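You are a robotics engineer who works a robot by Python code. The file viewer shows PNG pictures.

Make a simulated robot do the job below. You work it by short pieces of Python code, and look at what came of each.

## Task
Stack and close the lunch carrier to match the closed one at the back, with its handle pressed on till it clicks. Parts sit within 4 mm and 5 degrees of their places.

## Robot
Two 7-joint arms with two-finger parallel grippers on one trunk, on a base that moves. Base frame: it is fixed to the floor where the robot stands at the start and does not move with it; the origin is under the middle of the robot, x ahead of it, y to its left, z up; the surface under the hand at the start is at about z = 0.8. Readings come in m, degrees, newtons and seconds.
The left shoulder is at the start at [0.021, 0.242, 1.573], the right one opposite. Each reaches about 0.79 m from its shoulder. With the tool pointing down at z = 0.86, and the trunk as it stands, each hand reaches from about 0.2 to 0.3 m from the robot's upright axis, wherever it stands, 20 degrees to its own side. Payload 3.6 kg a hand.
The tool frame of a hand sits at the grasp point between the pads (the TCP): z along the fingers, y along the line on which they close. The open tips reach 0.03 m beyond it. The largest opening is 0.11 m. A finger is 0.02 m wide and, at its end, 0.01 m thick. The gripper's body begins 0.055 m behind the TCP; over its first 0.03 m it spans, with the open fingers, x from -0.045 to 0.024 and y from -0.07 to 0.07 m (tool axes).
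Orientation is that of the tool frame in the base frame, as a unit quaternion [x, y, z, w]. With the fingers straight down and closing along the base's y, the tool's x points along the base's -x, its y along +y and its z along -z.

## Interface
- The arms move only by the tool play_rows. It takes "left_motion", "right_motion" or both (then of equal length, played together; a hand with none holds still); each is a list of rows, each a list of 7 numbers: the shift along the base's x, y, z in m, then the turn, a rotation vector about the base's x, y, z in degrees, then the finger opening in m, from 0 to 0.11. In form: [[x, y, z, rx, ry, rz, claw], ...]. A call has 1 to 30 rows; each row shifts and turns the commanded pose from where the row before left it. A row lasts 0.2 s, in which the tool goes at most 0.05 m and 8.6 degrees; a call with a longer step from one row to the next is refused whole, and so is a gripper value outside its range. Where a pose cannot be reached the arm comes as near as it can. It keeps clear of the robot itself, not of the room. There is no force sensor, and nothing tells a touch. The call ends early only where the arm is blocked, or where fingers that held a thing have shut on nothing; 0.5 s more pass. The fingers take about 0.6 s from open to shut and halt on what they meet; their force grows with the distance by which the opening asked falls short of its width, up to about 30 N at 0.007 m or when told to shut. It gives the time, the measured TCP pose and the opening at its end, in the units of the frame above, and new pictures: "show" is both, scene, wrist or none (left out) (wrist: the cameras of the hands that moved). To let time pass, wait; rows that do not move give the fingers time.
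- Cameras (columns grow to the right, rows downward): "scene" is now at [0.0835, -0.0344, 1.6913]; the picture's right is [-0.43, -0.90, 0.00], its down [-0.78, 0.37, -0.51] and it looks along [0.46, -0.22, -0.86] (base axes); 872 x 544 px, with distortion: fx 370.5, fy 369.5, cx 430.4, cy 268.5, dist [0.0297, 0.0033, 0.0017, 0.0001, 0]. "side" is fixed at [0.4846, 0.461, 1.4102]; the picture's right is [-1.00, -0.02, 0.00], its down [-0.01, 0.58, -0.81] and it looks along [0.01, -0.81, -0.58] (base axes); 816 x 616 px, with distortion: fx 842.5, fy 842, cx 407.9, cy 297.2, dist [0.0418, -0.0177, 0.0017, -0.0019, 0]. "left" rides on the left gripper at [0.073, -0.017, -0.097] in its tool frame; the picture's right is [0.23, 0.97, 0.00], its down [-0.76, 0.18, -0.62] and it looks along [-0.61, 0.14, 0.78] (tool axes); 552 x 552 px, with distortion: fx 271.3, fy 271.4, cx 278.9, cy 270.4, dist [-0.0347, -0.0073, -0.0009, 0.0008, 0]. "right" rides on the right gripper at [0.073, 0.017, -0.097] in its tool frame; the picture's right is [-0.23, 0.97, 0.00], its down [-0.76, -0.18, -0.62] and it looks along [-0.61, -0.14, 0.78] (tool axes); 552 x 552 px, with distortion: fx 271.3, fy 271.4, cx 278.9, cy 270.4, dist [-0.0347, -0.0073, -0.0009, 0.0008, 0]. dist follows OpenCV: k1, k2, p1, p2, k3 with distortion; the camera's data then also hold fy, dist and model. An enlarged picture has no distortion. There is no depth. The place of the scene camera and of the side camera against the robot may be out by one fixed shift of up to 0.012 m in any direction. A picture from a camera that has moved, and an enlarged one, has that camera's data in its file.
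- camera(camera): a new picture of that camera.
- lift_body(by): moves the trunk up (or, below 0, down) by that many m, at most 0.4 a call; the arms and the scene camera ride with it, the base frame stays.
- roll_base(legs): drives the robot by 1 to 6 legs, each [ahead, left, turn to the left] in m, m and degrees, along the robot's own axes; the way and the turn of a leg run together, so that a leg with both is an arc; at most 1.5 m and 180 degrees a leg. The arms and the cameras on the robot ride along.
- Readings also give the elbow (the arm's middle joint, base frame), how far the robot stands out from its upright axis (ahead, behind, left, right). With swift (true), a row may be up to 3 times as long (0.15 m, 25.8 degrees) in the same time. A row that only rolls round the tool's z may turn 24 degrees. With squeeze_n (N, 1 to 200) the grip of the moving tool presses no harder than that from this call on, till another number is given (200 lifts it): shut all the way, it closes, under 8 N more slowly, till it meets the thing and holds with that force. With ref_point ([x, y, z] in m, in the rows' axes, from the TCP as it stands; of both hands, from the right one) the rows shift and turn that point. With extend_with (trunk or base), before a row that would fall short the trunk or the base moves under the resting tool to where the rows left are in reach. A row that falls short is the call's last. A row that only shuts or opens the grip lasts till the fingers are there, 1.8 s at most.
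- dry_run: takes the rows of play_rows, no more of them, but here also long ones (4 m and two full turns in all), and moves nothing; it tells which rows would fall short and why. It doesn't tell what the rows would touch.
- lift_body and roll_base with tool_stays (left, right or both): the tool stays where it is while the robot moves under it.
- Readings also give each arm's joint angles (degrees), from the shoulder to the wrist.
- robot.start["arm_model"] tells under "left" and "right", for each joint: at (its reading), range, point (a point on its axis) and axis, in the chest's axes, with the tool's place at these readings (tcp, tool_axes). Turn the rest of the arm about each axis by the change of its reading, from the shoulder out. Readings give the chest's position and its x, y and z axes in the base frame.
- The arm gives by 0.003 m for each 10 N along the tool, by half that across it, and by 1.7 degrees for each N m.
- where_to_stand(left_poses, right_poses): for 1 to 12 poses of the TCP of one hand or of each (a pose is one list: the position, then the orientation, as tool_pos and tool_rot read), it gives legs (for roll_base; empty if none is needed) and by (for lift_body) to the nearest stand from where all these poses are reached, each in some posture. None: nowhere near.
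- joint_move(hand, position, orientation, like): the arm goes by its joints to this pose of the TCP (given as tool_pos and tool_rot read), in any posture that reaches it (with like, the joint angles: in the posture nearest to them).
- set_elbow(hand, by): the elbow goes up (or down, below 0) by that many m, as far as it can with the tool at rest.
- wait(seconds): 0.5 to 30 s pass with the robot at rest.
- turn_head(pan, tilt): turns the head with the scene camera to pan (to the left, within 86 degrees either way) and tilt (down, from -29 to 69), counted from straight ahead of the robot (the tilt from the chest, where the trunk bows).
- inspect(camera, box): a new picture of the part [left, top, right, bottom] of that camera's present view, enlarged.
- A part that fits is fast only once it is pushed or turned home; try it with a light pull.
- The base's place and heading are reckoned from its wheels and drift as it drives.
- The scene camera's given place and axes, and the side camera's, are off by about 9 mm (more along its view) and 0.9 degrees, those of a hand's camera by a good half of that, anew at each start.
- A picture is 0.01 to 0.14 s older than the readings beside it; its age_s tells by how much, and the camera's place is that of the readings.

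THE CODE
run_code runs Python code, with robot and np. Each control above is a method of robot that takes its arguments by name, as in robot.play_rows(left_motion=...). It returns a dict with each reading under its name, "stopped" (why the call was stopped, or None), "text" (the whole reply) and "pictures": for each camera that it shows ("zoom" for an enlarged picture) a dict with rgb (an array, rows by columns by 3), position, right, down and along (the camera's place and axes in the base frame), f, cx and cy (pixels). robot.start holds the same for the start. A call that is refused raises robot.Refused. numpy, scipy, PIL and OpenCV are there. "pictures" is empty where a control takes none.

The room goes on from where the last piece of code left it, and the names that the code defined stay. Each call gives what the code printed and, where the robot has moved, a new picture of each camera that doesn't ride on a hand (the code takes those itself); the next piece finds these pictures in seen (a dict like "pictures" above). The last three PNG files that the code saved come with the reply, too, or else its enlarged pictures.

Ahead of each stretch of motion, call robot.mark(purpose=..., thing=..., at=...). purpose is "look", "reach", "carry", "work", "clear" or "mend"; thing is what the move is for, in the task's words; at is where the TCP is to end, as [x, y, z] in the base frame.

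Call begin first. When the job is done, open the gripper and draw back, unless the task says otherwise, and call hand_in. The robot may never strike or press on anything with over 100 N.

Request:
begin()

```text
The code runs in /workdir/runs/start0.
time_s: 0.0
left_tool_pos: [0.3469, 0.0387, 1.1564]
left_tool_rot: [-0.001, 1.0, 0.0, 0.0]
left_width: 0.11
left_joint angles: [41.1, 16.4, -72.1, 96.0, 82.3, -115.7, 108.6]
left_elbow: [0.2292, 0.305, 1.3473]
right_tool_pos: [0.3683, -0.2995, 1.0839]
right_tool_rot: [0.0, 1.0, 0.0, 0.0]
right_width: 0.1102
right_joint angles: [7.8, -5.7, 16.7, 91.2, 131.6, 119.7, 122.4]
right_elbow: [0.09, -0.217, 1.2674]
trunk travel left (down, up): [-0.686, 0.077]
robot x, y, heading: [0.0035, -0.0024, 0.1]
stands out: [0.427, 0.273, 0.368, 0.369]
chest position: [0.0005, -0.0005, 1.5729]
chest axes: [[1.0, 0.0, -0.0019], [0.0, 1.0, 0.0], [0.0019, 0.0, 1.0]]
head pan, tilt: [-25.4, 59.4]
at 0 s; pictures: scene, side
```

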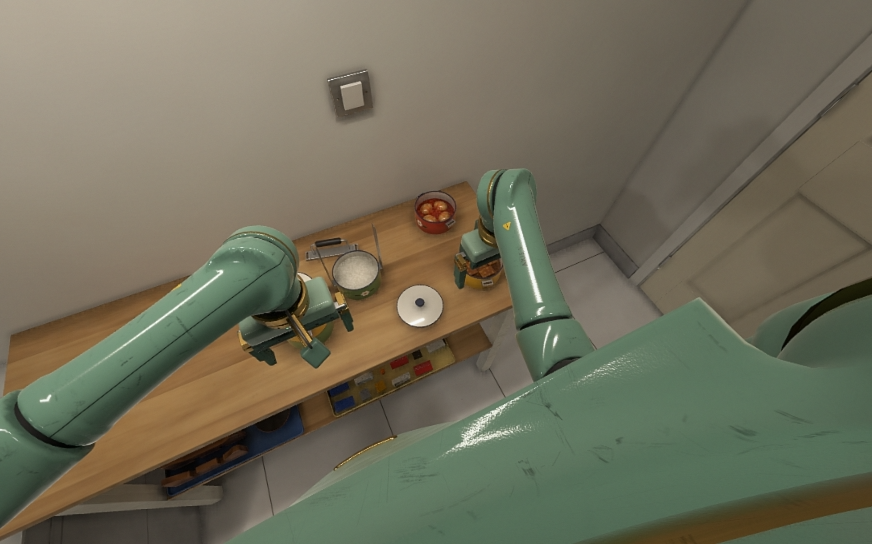

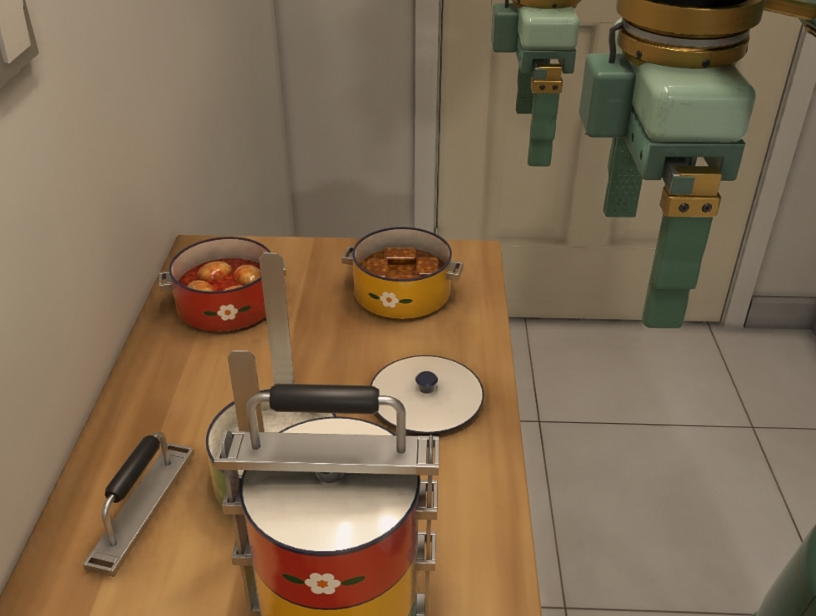

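```python
from PIL import Image
import cv2, json
print(robot.start.keys())
print(robot.start['pictures'].keys())
print({k:v for k,v in robot.start['pictures']['scene'].items() if k!='rgb'})
print(json.dumps(robot.start['arm_model'],default=str))
def save(p,n): Image.fromarray(p['rgb']).save(n)
z1=robot.inspect(camera='scene',box=[280,170,520,350])['pictures']['zoom']; save(z1,'z1.png')
z2=robot.inspect(camera='side',box=[180,330,480,616])['pictures']['zoom']; save(z2,'z2.png')
z3=robot.inspect(camera='side',box=[140,200,500,450])['pictures']['zoom']; save(z3,'z3.png')
print({k:v for k,v in z1.items() if k!='rgb'}, z1['rgb'].shape)
```

```text
dict_keys(['stopped', 'text', 'time_s', 'left_tool_pos', 'left_tool_rot', 'left_width', 'left_joint angles', 'left_elbow', 'right_tool_pos', 'right_tool_rot', 'right_width', 'right_joint angles', 'right_elbow', 'trunk travel left (down, up)', 'robot x, y, heading', 'stands out', 'chest position', 'chest axes', 'head pan, tilt', 'pictures', 'arm_model'])
dict_keys(['scene', 'right', 'left', 'side'])
{'position': array([ 0.0835, -0.0344,  1.6913]), 'right': array([-4.293e-01, -9.031e-01,  1.000e-04]), 'down': array([-0.7775,  0.3695, -0.5089]), 'along': array([ 0.4596, -0.2186, -0.8608]), 'f': 370.5, 'cx': 430.4, 'cy': 268.5, 'fy': 369.5, 'dist': array([0.0297, 0.0033, 0.0017, 0.0001, 0.    ]), 'model': 'radial', 'age_s': 0.017}
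{"left": {"at": [41.05, 16.4, -72.13, 96.01, 82.25, -115.69, 108.64], "range": [[-66.0, 170.0], [-23.0, 147.0], [-147.0, 147.0], [2.0, 144.0], [-164.0, 164.0], [-164.0, 164.0], [-172.0, 172.0]], "point": [[0.0195, 0.1737, 0.0002], [0.0195, 0.2418, 0.0002], [0.0785, 0.2682, -0.0674], [0.228, 0.3032, -0.2254], [0.2789, 0.2222, -0.2395], [0.3454, 0.0386, -0.2249], [0.3455, 0.0386, -0.2799]], "axis": [[0.0, -1.0, 0.0], [0.7539, 0.0, 0.657], [-0.6303, -0.2823, 0.7232], [-0.6606, -0.2945, -0.6906], [-0.3397, 0.9375, -0.0748], [-0.8215, 0.2757, 0.4992], [-0.0014, -0.0005, 1.0]], "slides": [false, false, false, false, false, false, false], "tcp": [0.3457, 0.0387, -0.4149], "tool_axes": [[-1.0, -0.001, -0.0013], [-0.001, 1.0, 0.0005], [0.0014, 0.0005, -1.0]]}, "right": {"at": [7.83, -5.71, 16.68, 91.19, 131.6, 119.66, 122.45], "range": [[-66.0, 170.0], [-23.0, 147.0], [-147.0, 147.0], [2.0, 144.0], [-164.0, 164.0], [-164.0, 164.0], [-172.0, 172.0]], "point": [[0.0195, -0.1736, 0.0003], [0.0195, -0.2416, 0.0003], [0.0322, -0.2323, -0.092], [0.0897, -0.219, -0.3043], [0.1817, -0.2427, -0.3216], [0.3678, -0.2991, -0.2976], [0.3679, -0.2991, -0.3526]], "axis": [[0.0, -1.0, 0.0], [-0.9906, 0.0, -0.1365], [0.1359, 0.0994, -0.9857], [-0.2714, -0.9532, -0.1335], [0.9498, -0.2877, 0.1229], [0.7318, 0.4647, -0.4985], [0.0022, 0.0002, -1.0]], "slides": [false, false, false, false, false, false, false], "tcp": [0.3682, -0.299, -0.4876], "tool_axes": [[-1.0, 0.0, -0.0022], [0.0, 1.0, 0.0002], [0.0022, 0.0002, -1.0]]}}
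{'position': array([ 0.0835, -0.0344,  1.6913]), 'right': array([-4.293e-01, -9.031e-01,  1.000e-04]), 'down': array([-0.7775,  0.3695, -0.5089]), 'along': array([ 0.4596, -0.2186, -0.8608]), 'f': 1121.0, 'cx': 527.1, 'cy': 298.4, 'age_s': 0.017} (545, 872, 3)
at 0 s; pictures: z1.png, z2.png, z3.png
```

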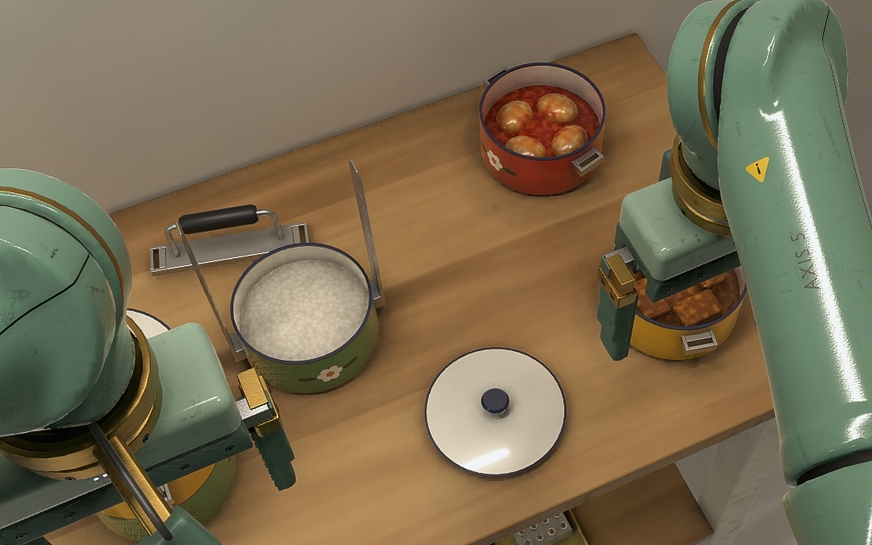

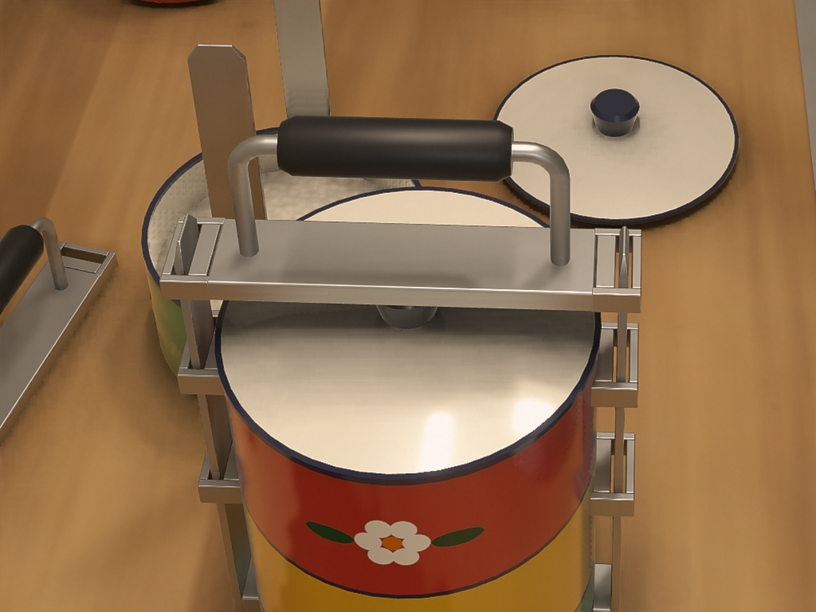

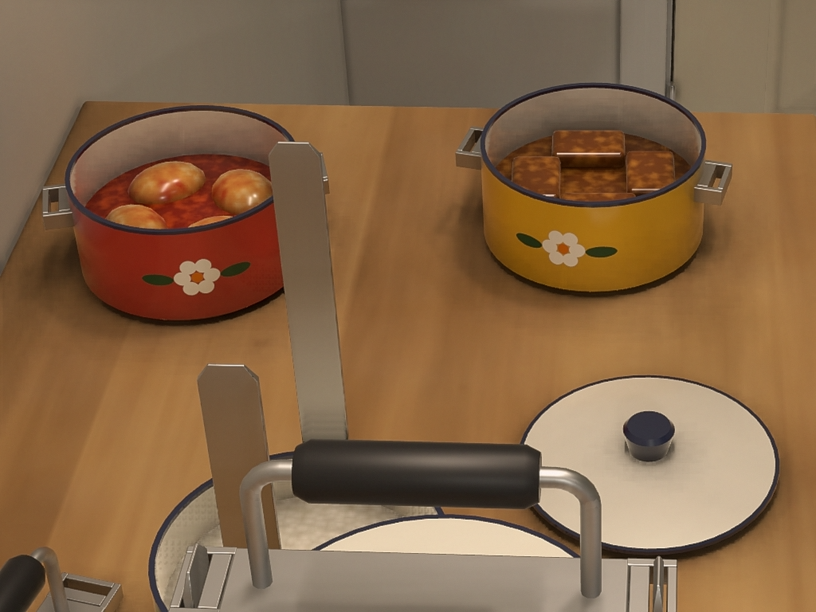

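```python
L0=robot.camera(camera='left')['pictures']['left']; R0=robot.camera(camera='right')['pictures']['right']
for p,n in ((L0,'l'),(R0,'r')):
    print({k:v for k,v in p.items() if k!='rgb'})
    Image.fromarray(p['rgb']).resize((1104,1104),Image.LANCZOS).save(n+'.png')
```

```text
{'position': array([0.2747, 0.0235, 1.2539]), 'right': array([-0.2282,  0.9736,  0.0012]), 'down': array([0.7625, 0.178 , 0.622 ]), 'along': array([ 0.6053,  0.1429, -0.7831]), 'f': 271.3, 'cx': 278.9, 'cy': 270.4, 'fy': 271.4, 'dist': array([-0.0347, -0.0073, -0.0009,  0.0008,  0.    ]), 'model': 'radial', 'age_s': 0.046}
{'position': array([ 0.2958, -0.2826,  1.1818]), 'right': array([ 0.2278,  0.9737, -0.0012]), 'down': array([ 0.7622, -0.1776,  0.6226]), 'along': array([ 0.6059, -0.1428, -0.7826]), 'f': 271.3, 'cx': 278.9, 'cy': 270.4, 'fy': 271.4, 'dist': array([-0.0347, -0.0073, -0.0009,  0.0008,  0.    ]), 'model': 'radial', 'age_s': 0.017}
at 0 s; pictures: l.png, r.png
```

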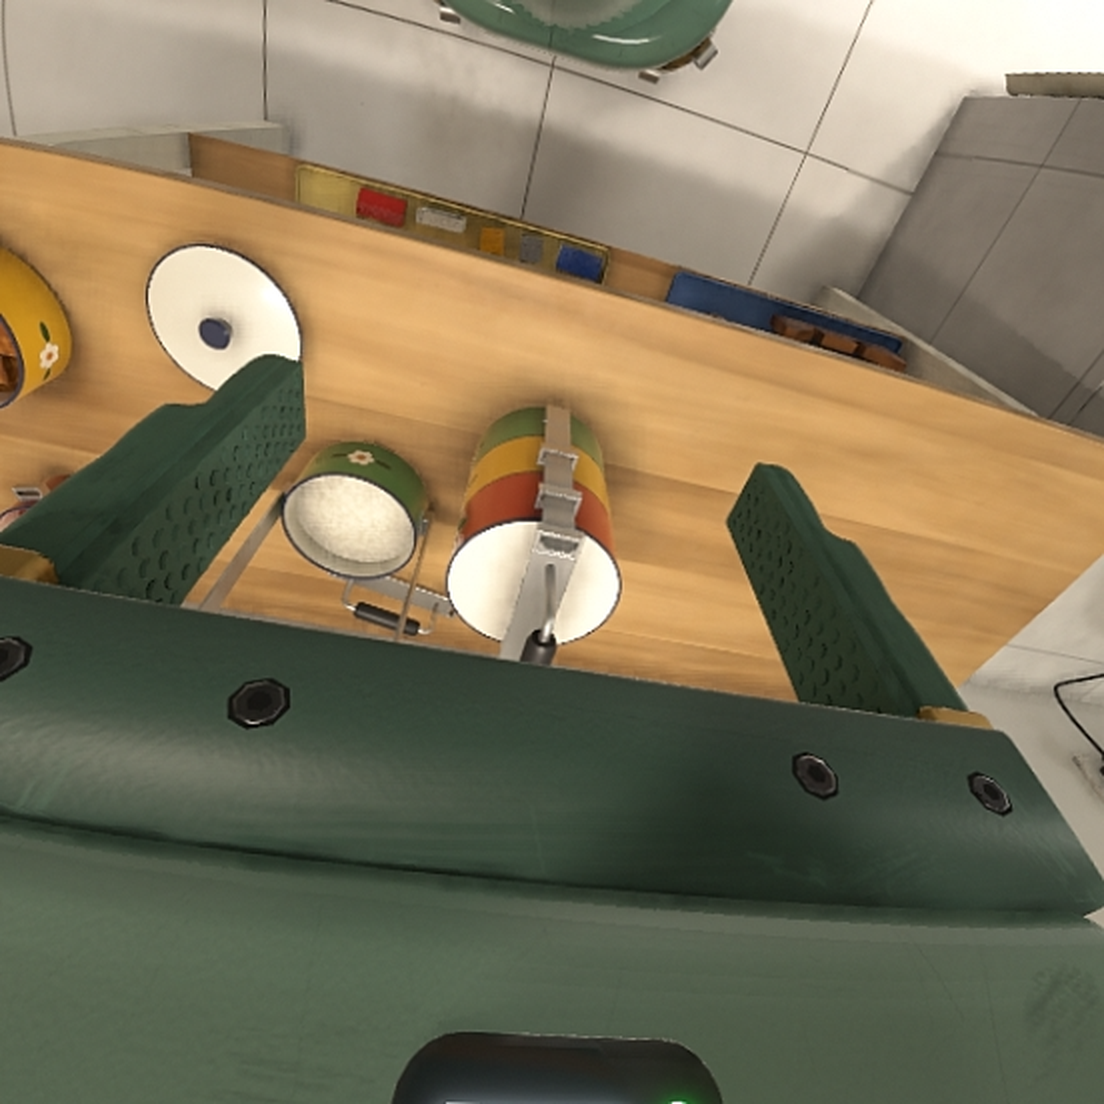

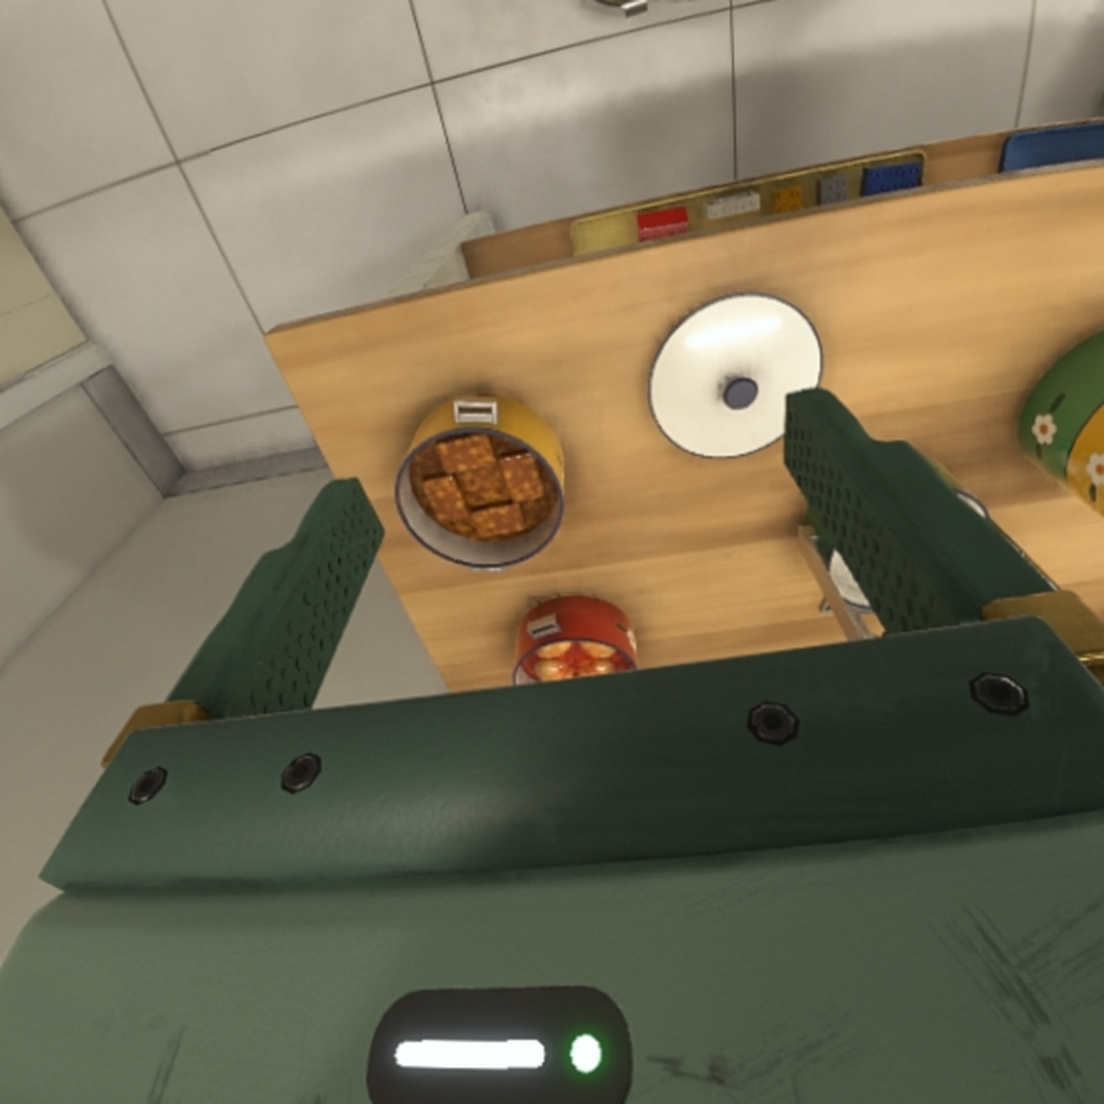

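```python
def zoom(cam,box,n=None):
    p=robot.inspect(camera=cam,box=[int(b) for b in box])['pictures']['zoom']
    if n: save(p,n)
    return p
def ray(p,u,v):
    f=p['f']; fy=p.get('fy',f)
    if 'dist' in p and p['dist'] is not None:
        K=np.array([[f,0,p['cx']],[0,fy,p['cy']],[0,0,1.]])
        x,y=cv2.undistortPoints(np.array([[[u,v]]],float),K,np.array(p['dist']))[0,0]
    else: x=(u-p['cx'])/f; y=(v-p['cy'])/fy
    d=x*np.array(p['right'])+y*np.array(p['down'])+np.array(p['along'])
    return np.array(p['position']),d/np.linalg.norm(d)
def proj(p,X):
    X=np.atleast_2d(X)-p['position']
    x=X@p['right']/(X@p['along']); y=X@p['down']/(X@p['along'])
    if 'dist' in p and p['dist'] is not None:
        k1,k2,p1,p2,k3=p['dist']; r2=x*x+y*y; c=1+k1*r2+k2*r2*r2+k3*r2**3
        x,y=x*c+2*p1*x*y+p2*(r2+2*x*x), y*c+p1*(r2+2*y*y)+2*p2*x*y
    return np.c_[p['cx']+p['f']*x,p['cy']+p.get('fy',p['f'])*y]
def onz(p,u,v,z):
    o,d=ray(p,u,v); return o+d*(z-o[2])/d[2]
def tri(*obs):
    A=np.zeros((3,3));b=np.zeros(3);rs=[ray(*o) for o in obs]
    for o,d in rs:
        M=np.eye(3)-np.outer(d,d);A+=M;b+=M@o
    X=np.linalg.solve(A,b)
    return X,[round(float(np.linalg.norm(np.cross(X-o,d)))*1000,1) for o,d in rs]
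np.set_printoptions(precision=4,suppress=True)
print('knob',tri((z1,495,400),(z3,648,428),(L0,213/2,332/2),(R0,740/2,394/2)))
print('knob',tri((L0,213/2,332/2),(R0,740/2,394/2)))
print('strip far top',tri((z1,352,162),(z3,295,143)))
print('strip near top',tri((z1,178,221),(z3,227,365)))
print('yellow lug',tri((z1,700,341),(z3,714,178),(R0,476/2,411/2)))
print('red lug',tri((z1,588,160),(R0,543/2,627/2)))
print('red lug far',tri((z1,497,76),(z3,57,200)))
Zs_g=zoom('scene',[295,210,400,310],'a.png')
Zl_g=zoom('left',[90,200,240,335],'b.png')
Zr_y=zoom('right',[185,185,295,295],'c.png')
```

```text
knob (array([ 0.4679, -0.1964,  0.8333]), [11.6, 9.6, 11.9, 1.9])
knob (array([ 0.4592, -0.2001,  0.8459]), [4.0, 4.0])
strip far top (array([ 0.6085, -0.1382,  1.0218]), [3.6, 3.6])
strip near top (array([ 0.6101, -0.0052,  1.0243]), [3.2, 3.2])
yellow lug (array([ 0.4366, -0.369 ,  0.8508]), [7.3, 8.4, 3.0])
red lug (array([ 0.6593, -0.3776,  0.8329]), [6.0, 6.0])
red lug far (array([ 0.7709, -0.328 ,  0.8634]), [4.7, 4.7])
at 0 s; pictures: a.png, b.png, c.png
```

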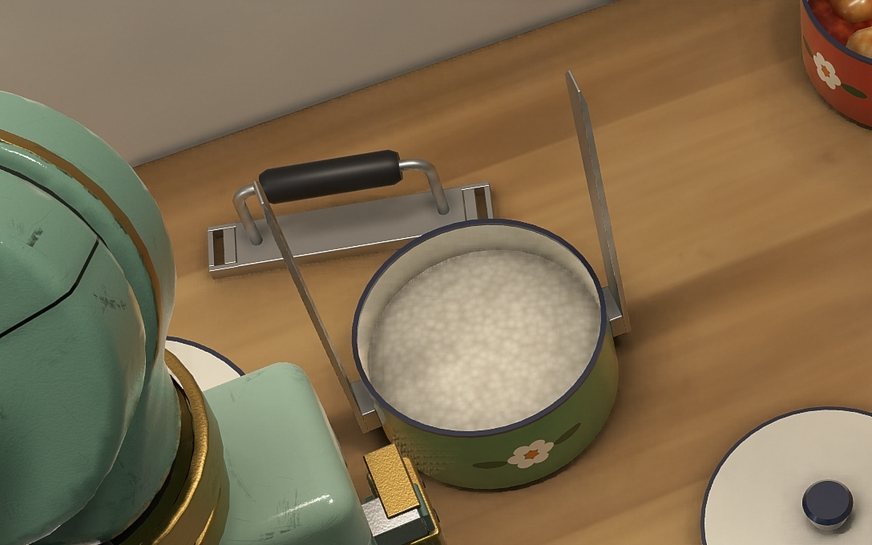

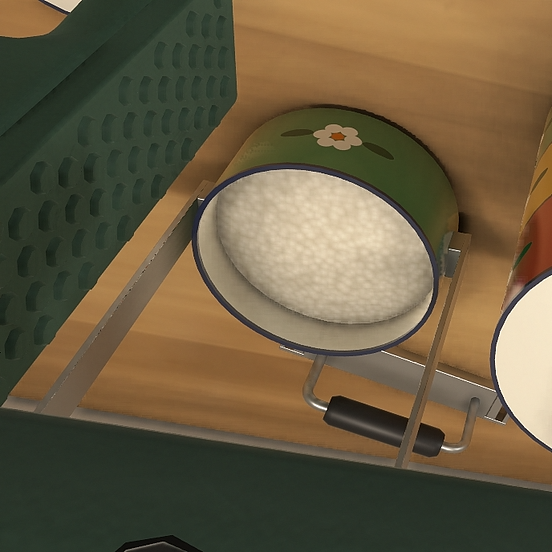

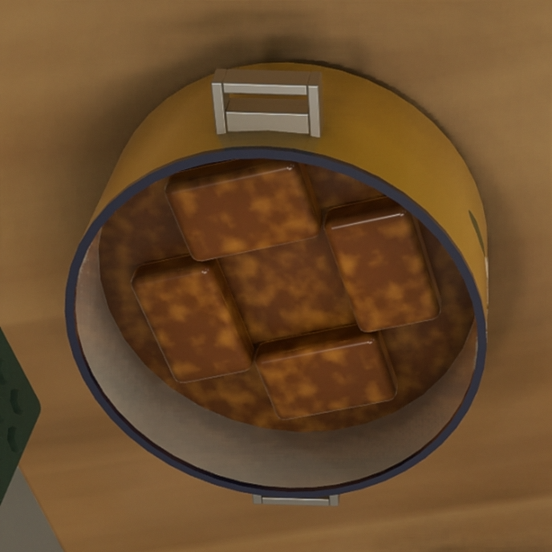

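```python
Zd_lf=zoom('side',[570,160,790,340],'a.png')
Zd_rf=zoom('side',[470,70,610,175],'b.png')
Zs_lf=zoom('scene',[230,285,375,375],'c.png')
```

```text
at 0 s; pictures: a.png, b.png, c.png
```

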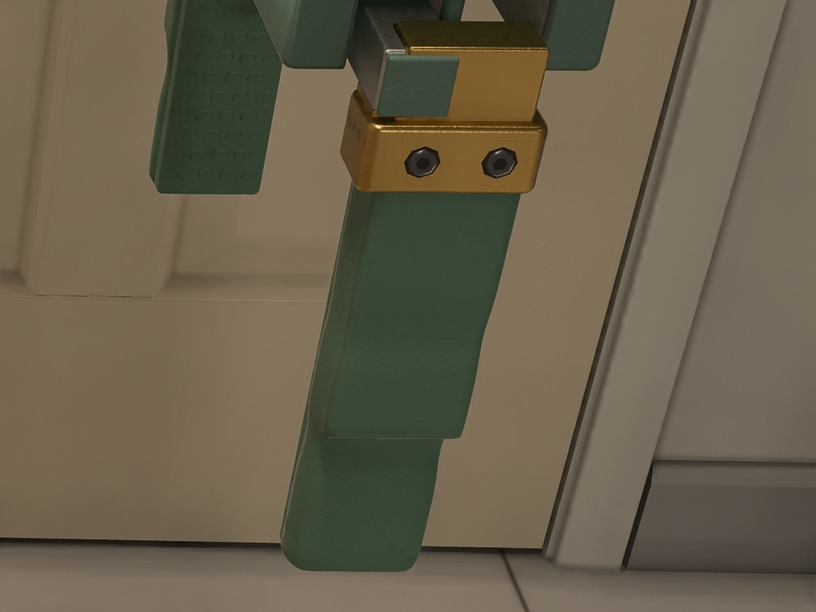

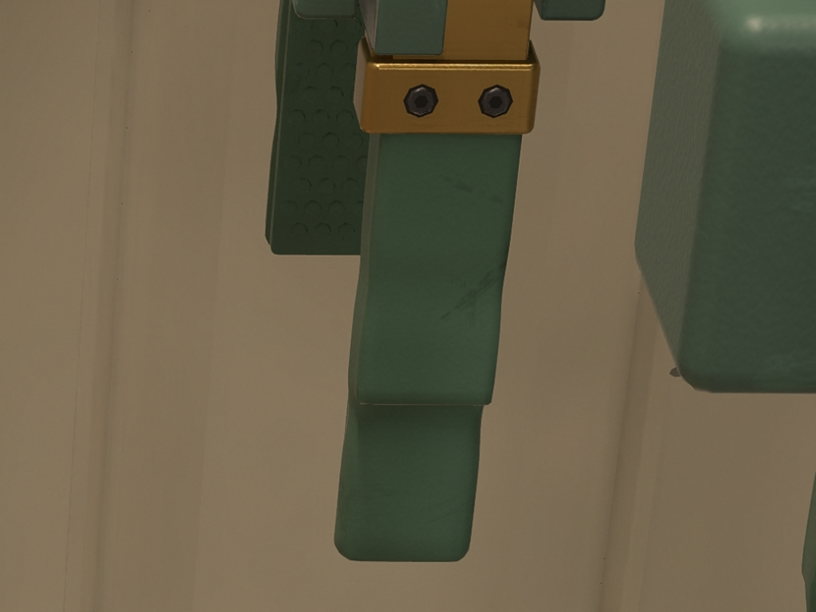

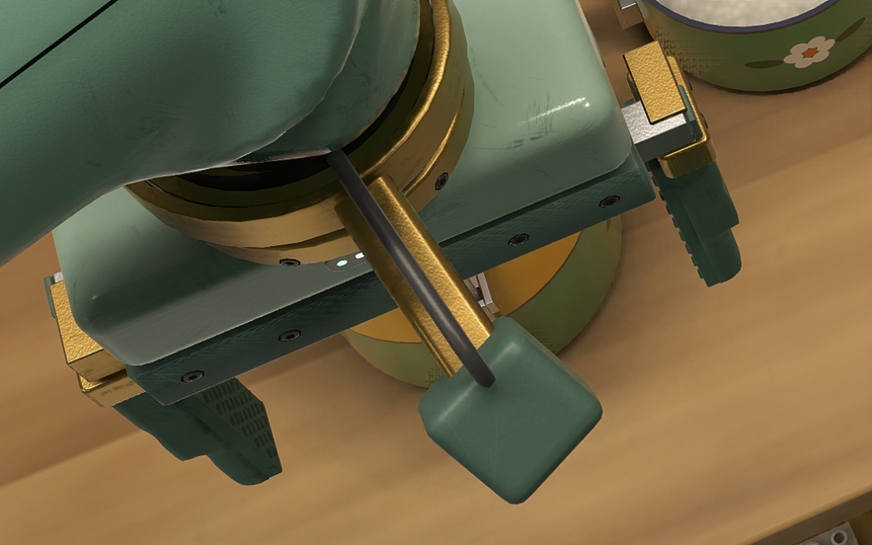

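```python
Zd_y=zoom('side',[330,218,474,326],'a.png')
Zd_r=zoom('side',[150,228,294,336],'b.png')
Zs_r=zoom('scene',[395,170,495,240],'c.png')
```

```text
at 0 s; pictures: a.png, b.png, c.png
```

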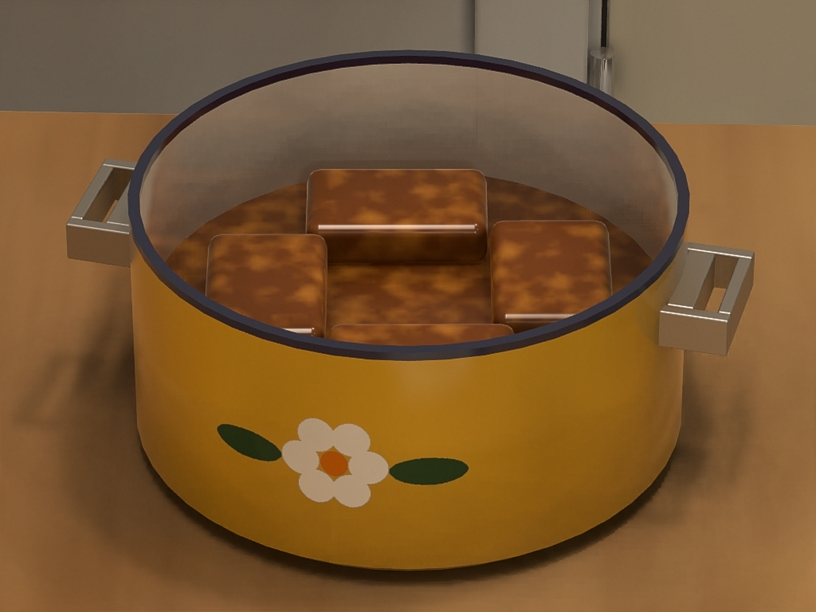

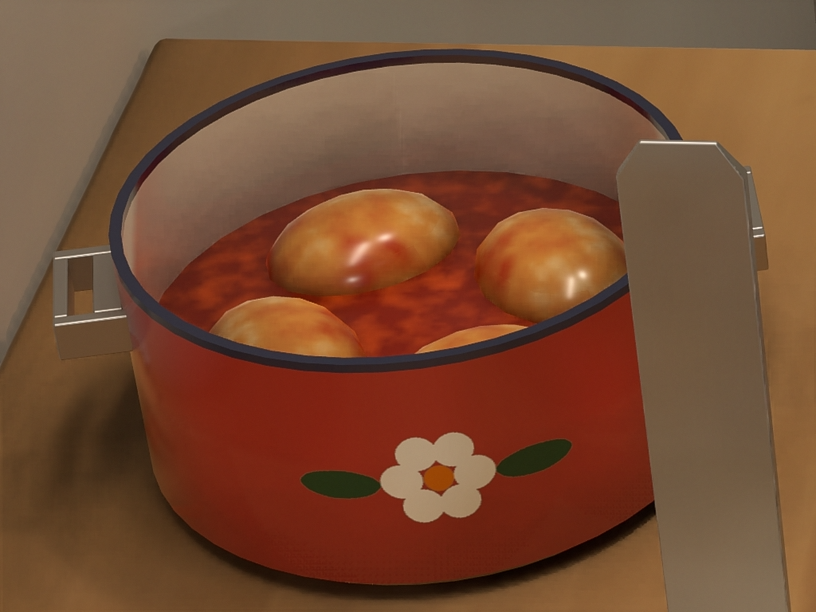

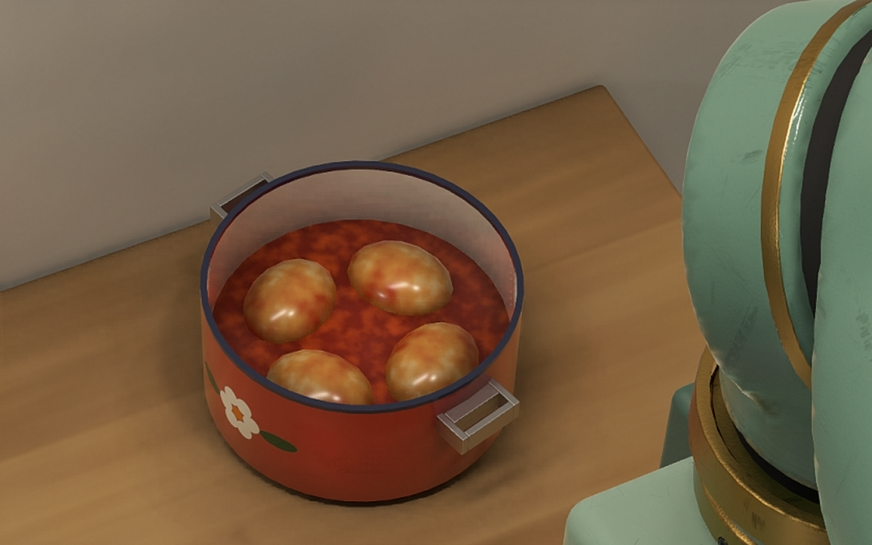

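```python
Zd_h=zoom('side',[50,420,260,580],'a.png')
Zd_l=zoom('side',[356,340,500,448],'b.png')
Zl_m=zoom('left',[200,195,340,335],'c.png')
```

```text
at 0 s; pictures: a.png, b.png, c.png
```

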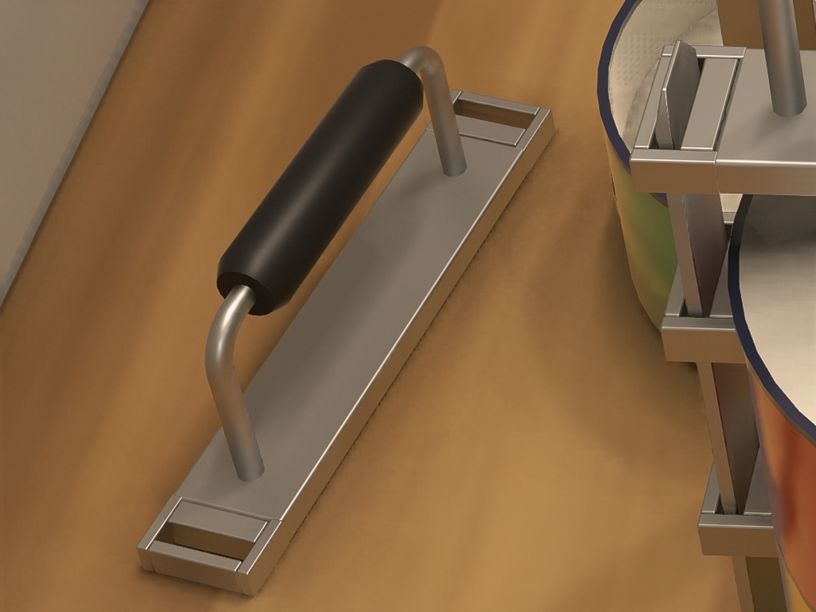

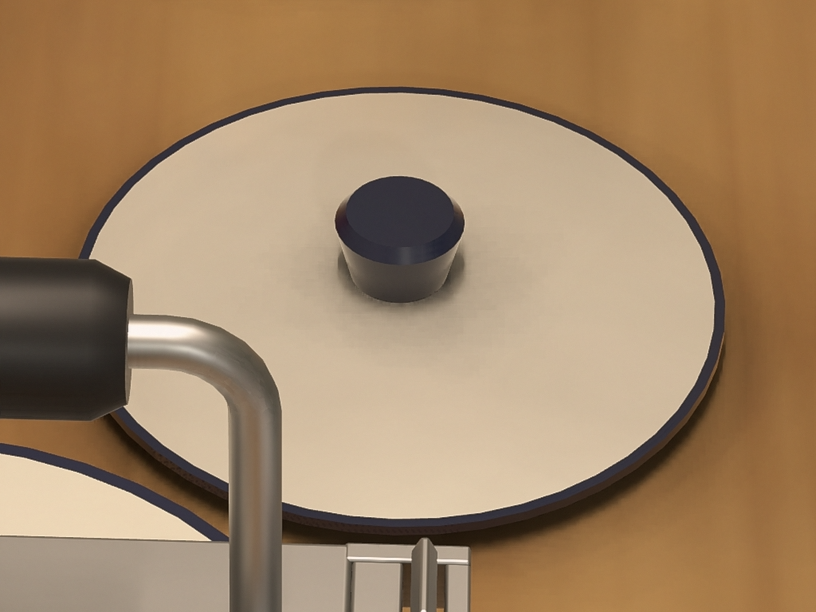

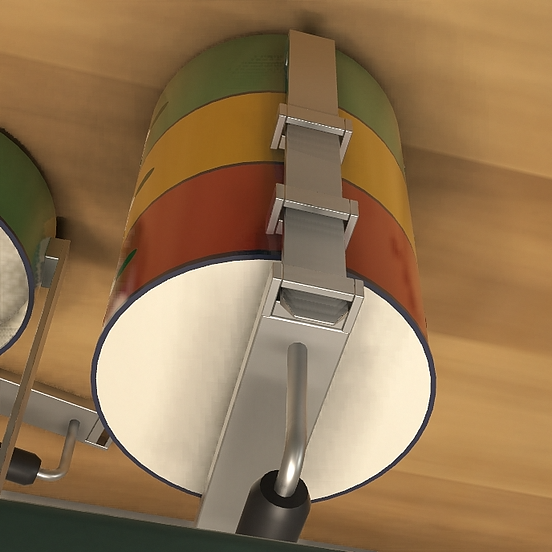

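```python
Zs_l=zoom('scene',[385,255,510,335]); Zl_l=zoom('left',[60,110,165,215]); Zr_l=zoom('right',[315,135,425,245]); Zr_r=zoom('right',[240,270,340,370])
Zd_m=z2
def bluemask(p):
    a=p['rgb'].astype(int); a=cv2.GaussianBlur(p['rgb'],(0,0),0.8).astype(int)
    return (a[...,2]>a[...,1]+2)&(a[...,2]>a[...,0]-6)&(a.sum(2)<330)
def mont(ims,n,cols=2):
    h=max(i.shape[0] for i in ims); w=max(i.shape[1] for i in ims); rows=(len(ims)+cols-1)//cols
    M=np.zeros((rows*h,cols*w,3),np.uint8)
    for k,i in enumerate(ims): M[k//cols*h:k//cols*h+i.shape[0],k%cols*w:k%cols*w+i.shape[1]]=i
    Image.fromarray(M).save(n)
def mk(p):
    a=p['rgb'].copy(); a[bluemask(p)]=[0,255,255]; return a
mont([mk(p) for p in (Zl_l,Zr_l,Zr_r,Zl_g,Zl_m,Zr_y)],'a.png',3)
mont([mk(p) for p in (Zs_l,Zs_g,Zs_r,Zd_y,Zd_r,Zd_m)],'b.png',2)
mont([p['rgb'] for p in (Zl_l,Zr_l,Zr_r)],'c.png',3)
```

```text
at 0 s; pictures: a.png, b.png, c.png
```

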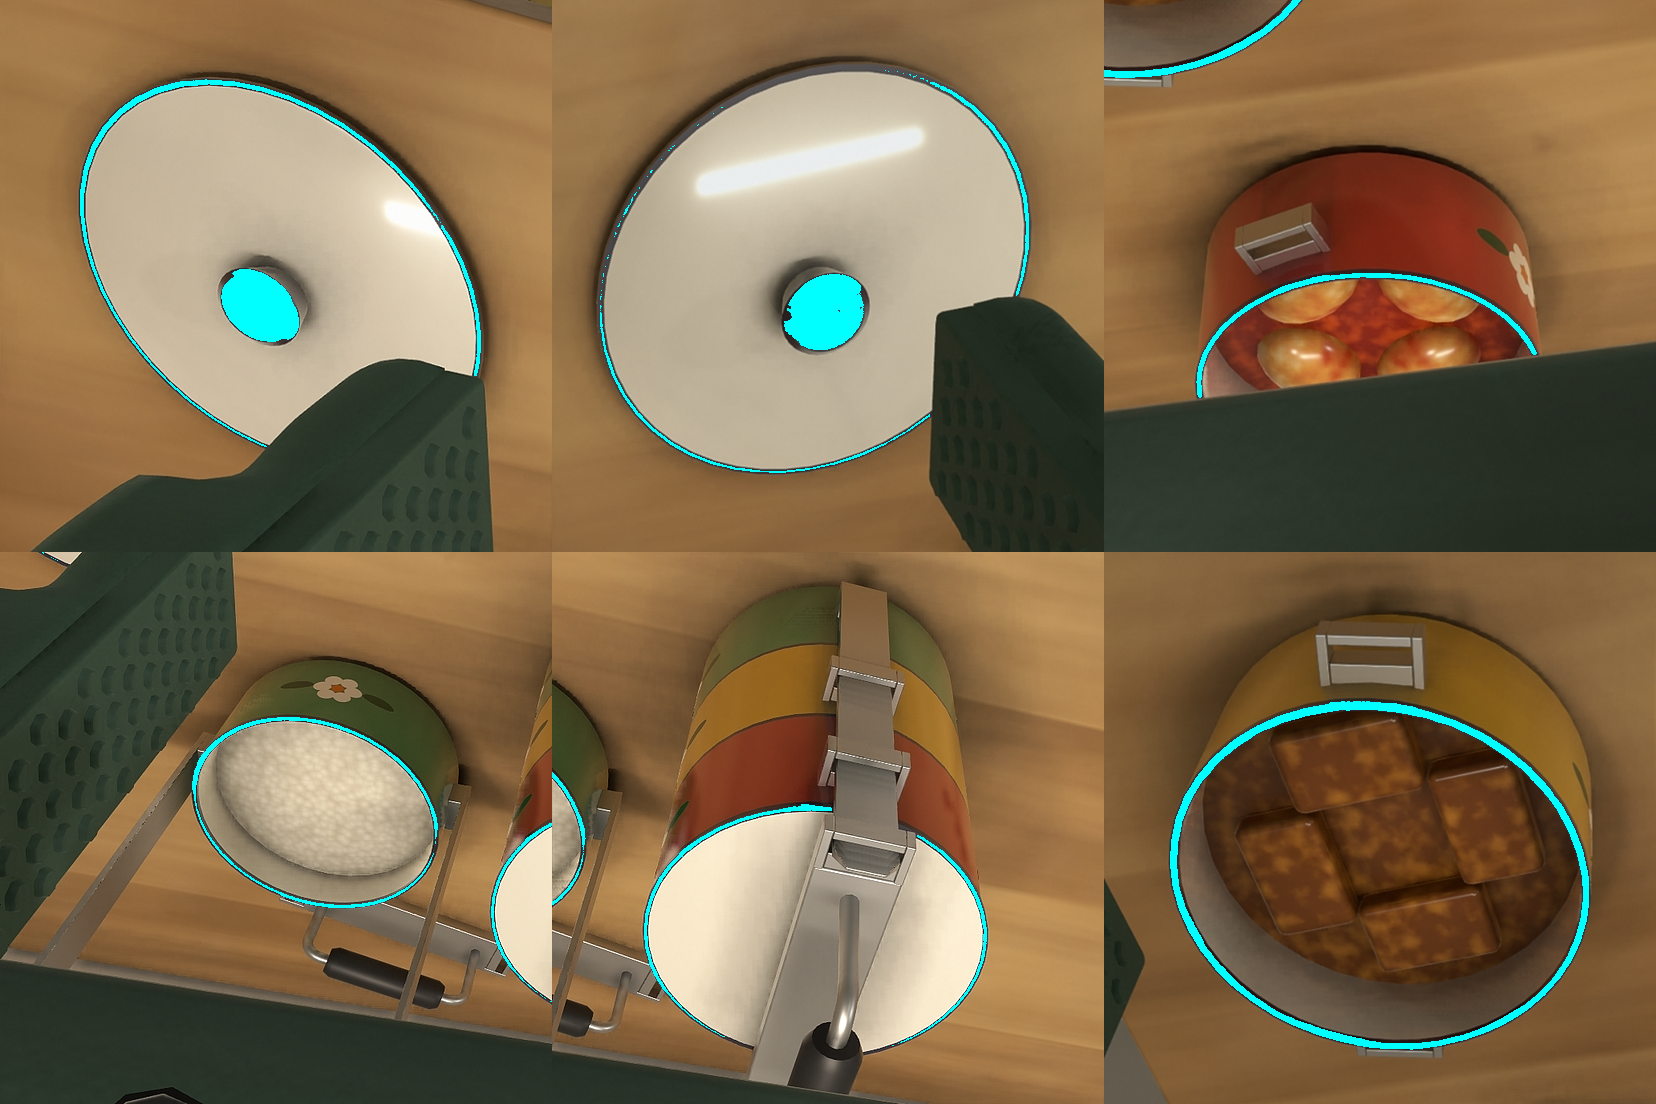

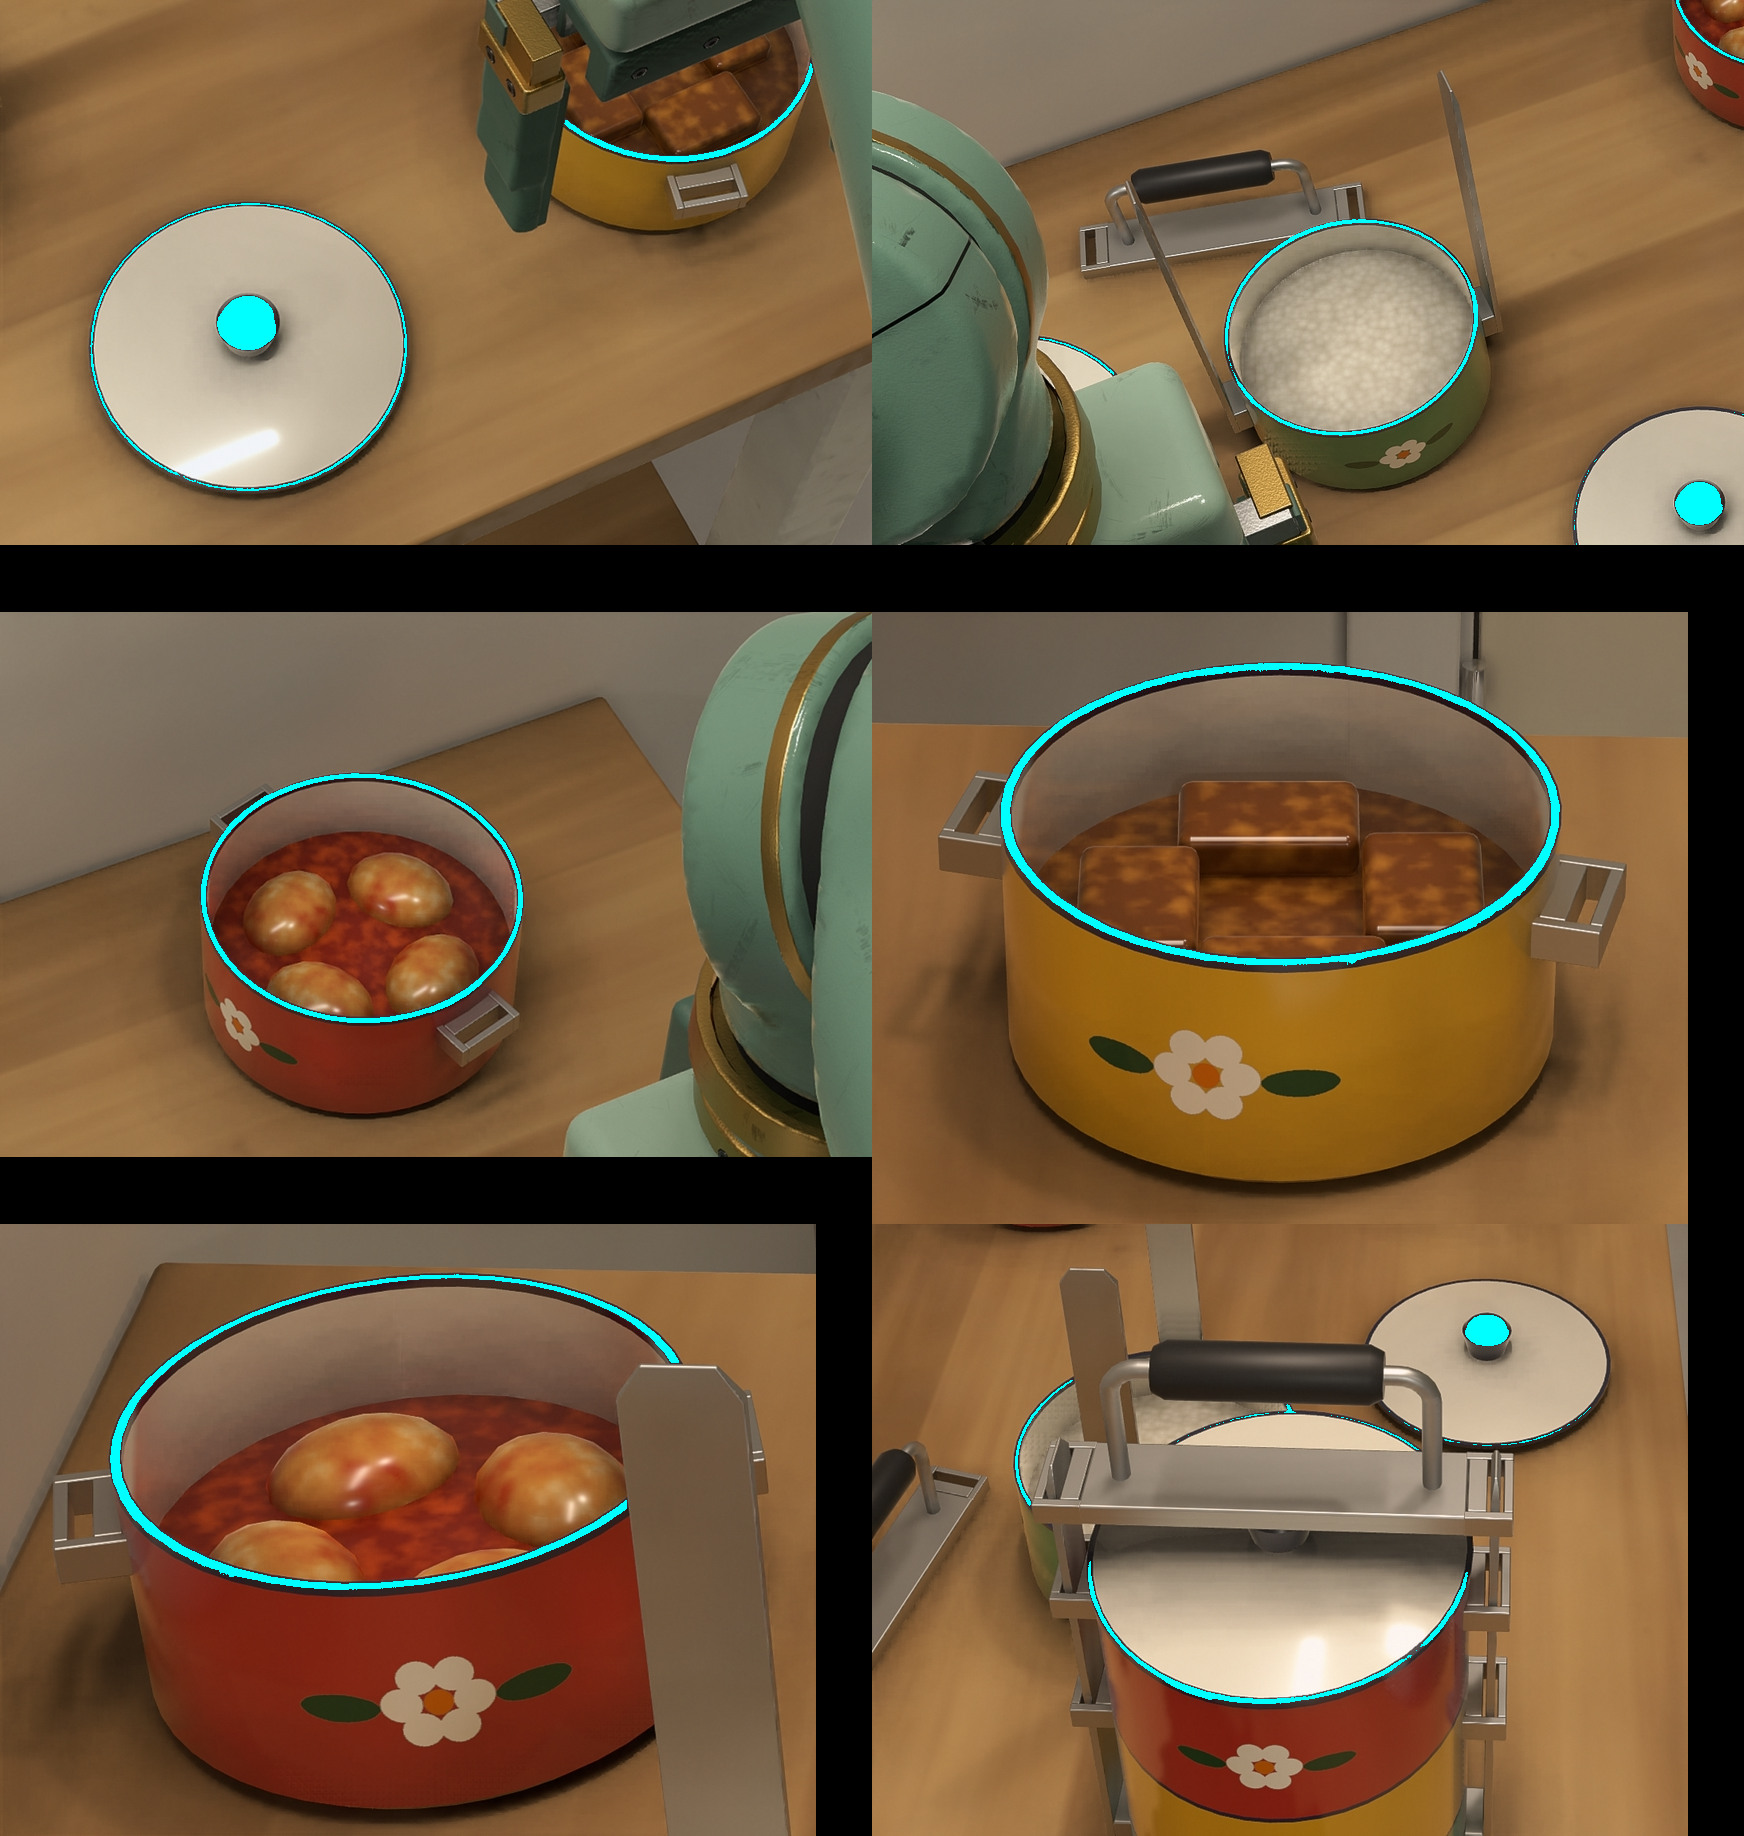

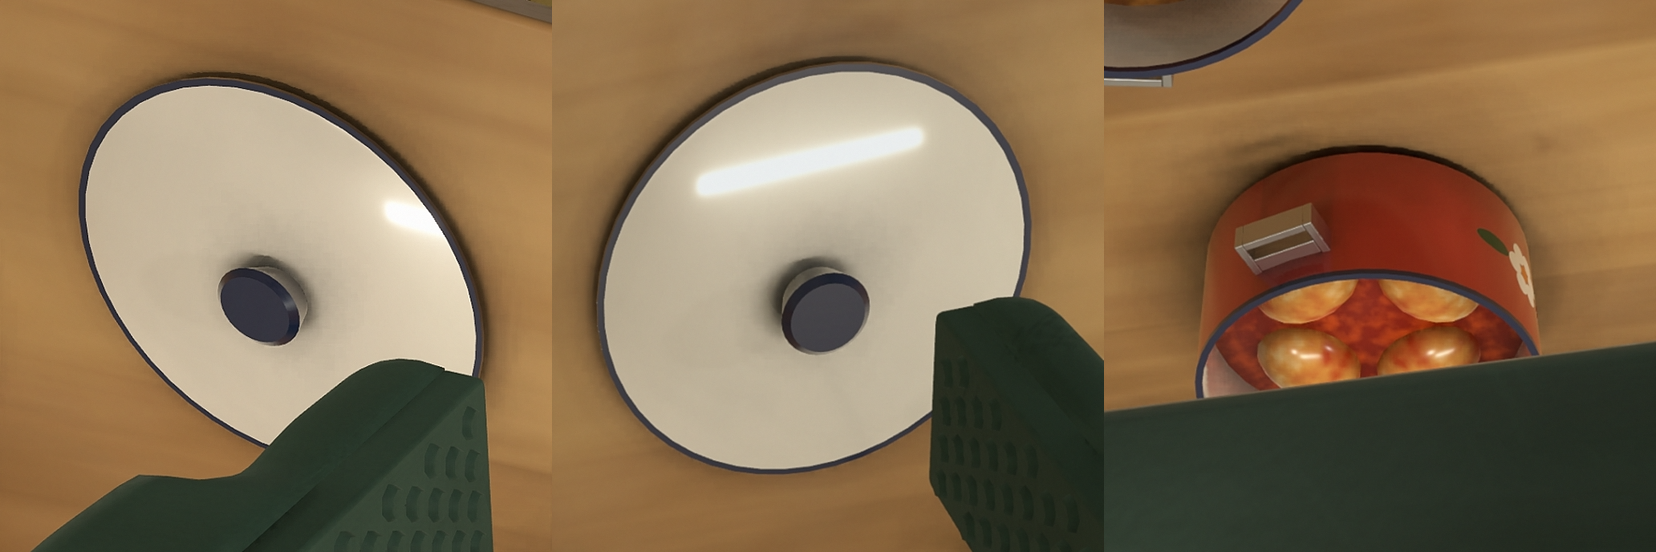

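```python
from scipy.spatial.transform import Rotation as Rot
S0=robot.start
def T(st,h): return np.array(st[h+'_tool_pos']),Rot.from_quat(st[h+'_tool_rot']).as_matrix()
Zr_f1=zoom('right',[120,215,212,307]); Zr_f2=zoom('right',[375,175,467,267]); Zl_f1=zoom('left',[85,160,177,252]); Zl_f2=zoom('left',[345,215,437,307])
def draw(p,polys,col=(255,0,255),img=None,closed=True):
    a=p['rgb'].copy() if img is None else img
    for P in polys:
        uv=proj(p,P)
        if np.abs(uv).max()>1e5: continue
        if len(uv)==1: cv2.circle(a,tuple(np.round(uv[0]).astype(int)),3,col,1,cv2.LINE_AA)
        else: cv2.polylines(a,[np.round(uv*16).astype(np.int32)],closed,col,1,cv2.LINE_AA,4)
    return a
def fingers(st,h):
    t,R=T(st,h); w=st[h+'_width']/2; out=[]
    for s in (1,-1):
        out.append(np.array([[-.01,s*w,.03],[.01,s*w,.03],[.01,s*w,-.03],[-.01,s*w,-.03]])@R.T+t)
        out.append(np.array([[-.01,s*w,.03],[.01,s*w,.03],[.01,s*(w+.01),.03],[-.01,s*(w+.01),.03]])@R.T+t)
    return out
def bright(a,g=0.6): return (255*(a/255.)**g).astype(np.uint8)
mont([bright(draw(p,fingers(S0,h))) for p,h in ((Zr_f1,'right'),(Zr_f2,'right'),(Zl_f1,'left'),(Zl_f2,'left'))],'a.png')
mont([bright(draw(p,fingers(S0,h))) for p,h in ((Zd_rf,'right'),(Zd_lf,'left'),(Zs_l,'right'),(Zs_lf,'left'))],'b.png')
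print(S0['right_tool_pos'],S0['right_tool_rot'],Zr_f1['position'],Zr_f2['position'])
```

```text
[0.3683, -0.2995, 1.0839] [0.0, 1.0, 0.0, 0.0] [ 0.2958 -0.2826  1.1818] [ 0.2958 -0.2826  1.1818]
at 0 s; pictures: a.png, b.png
```

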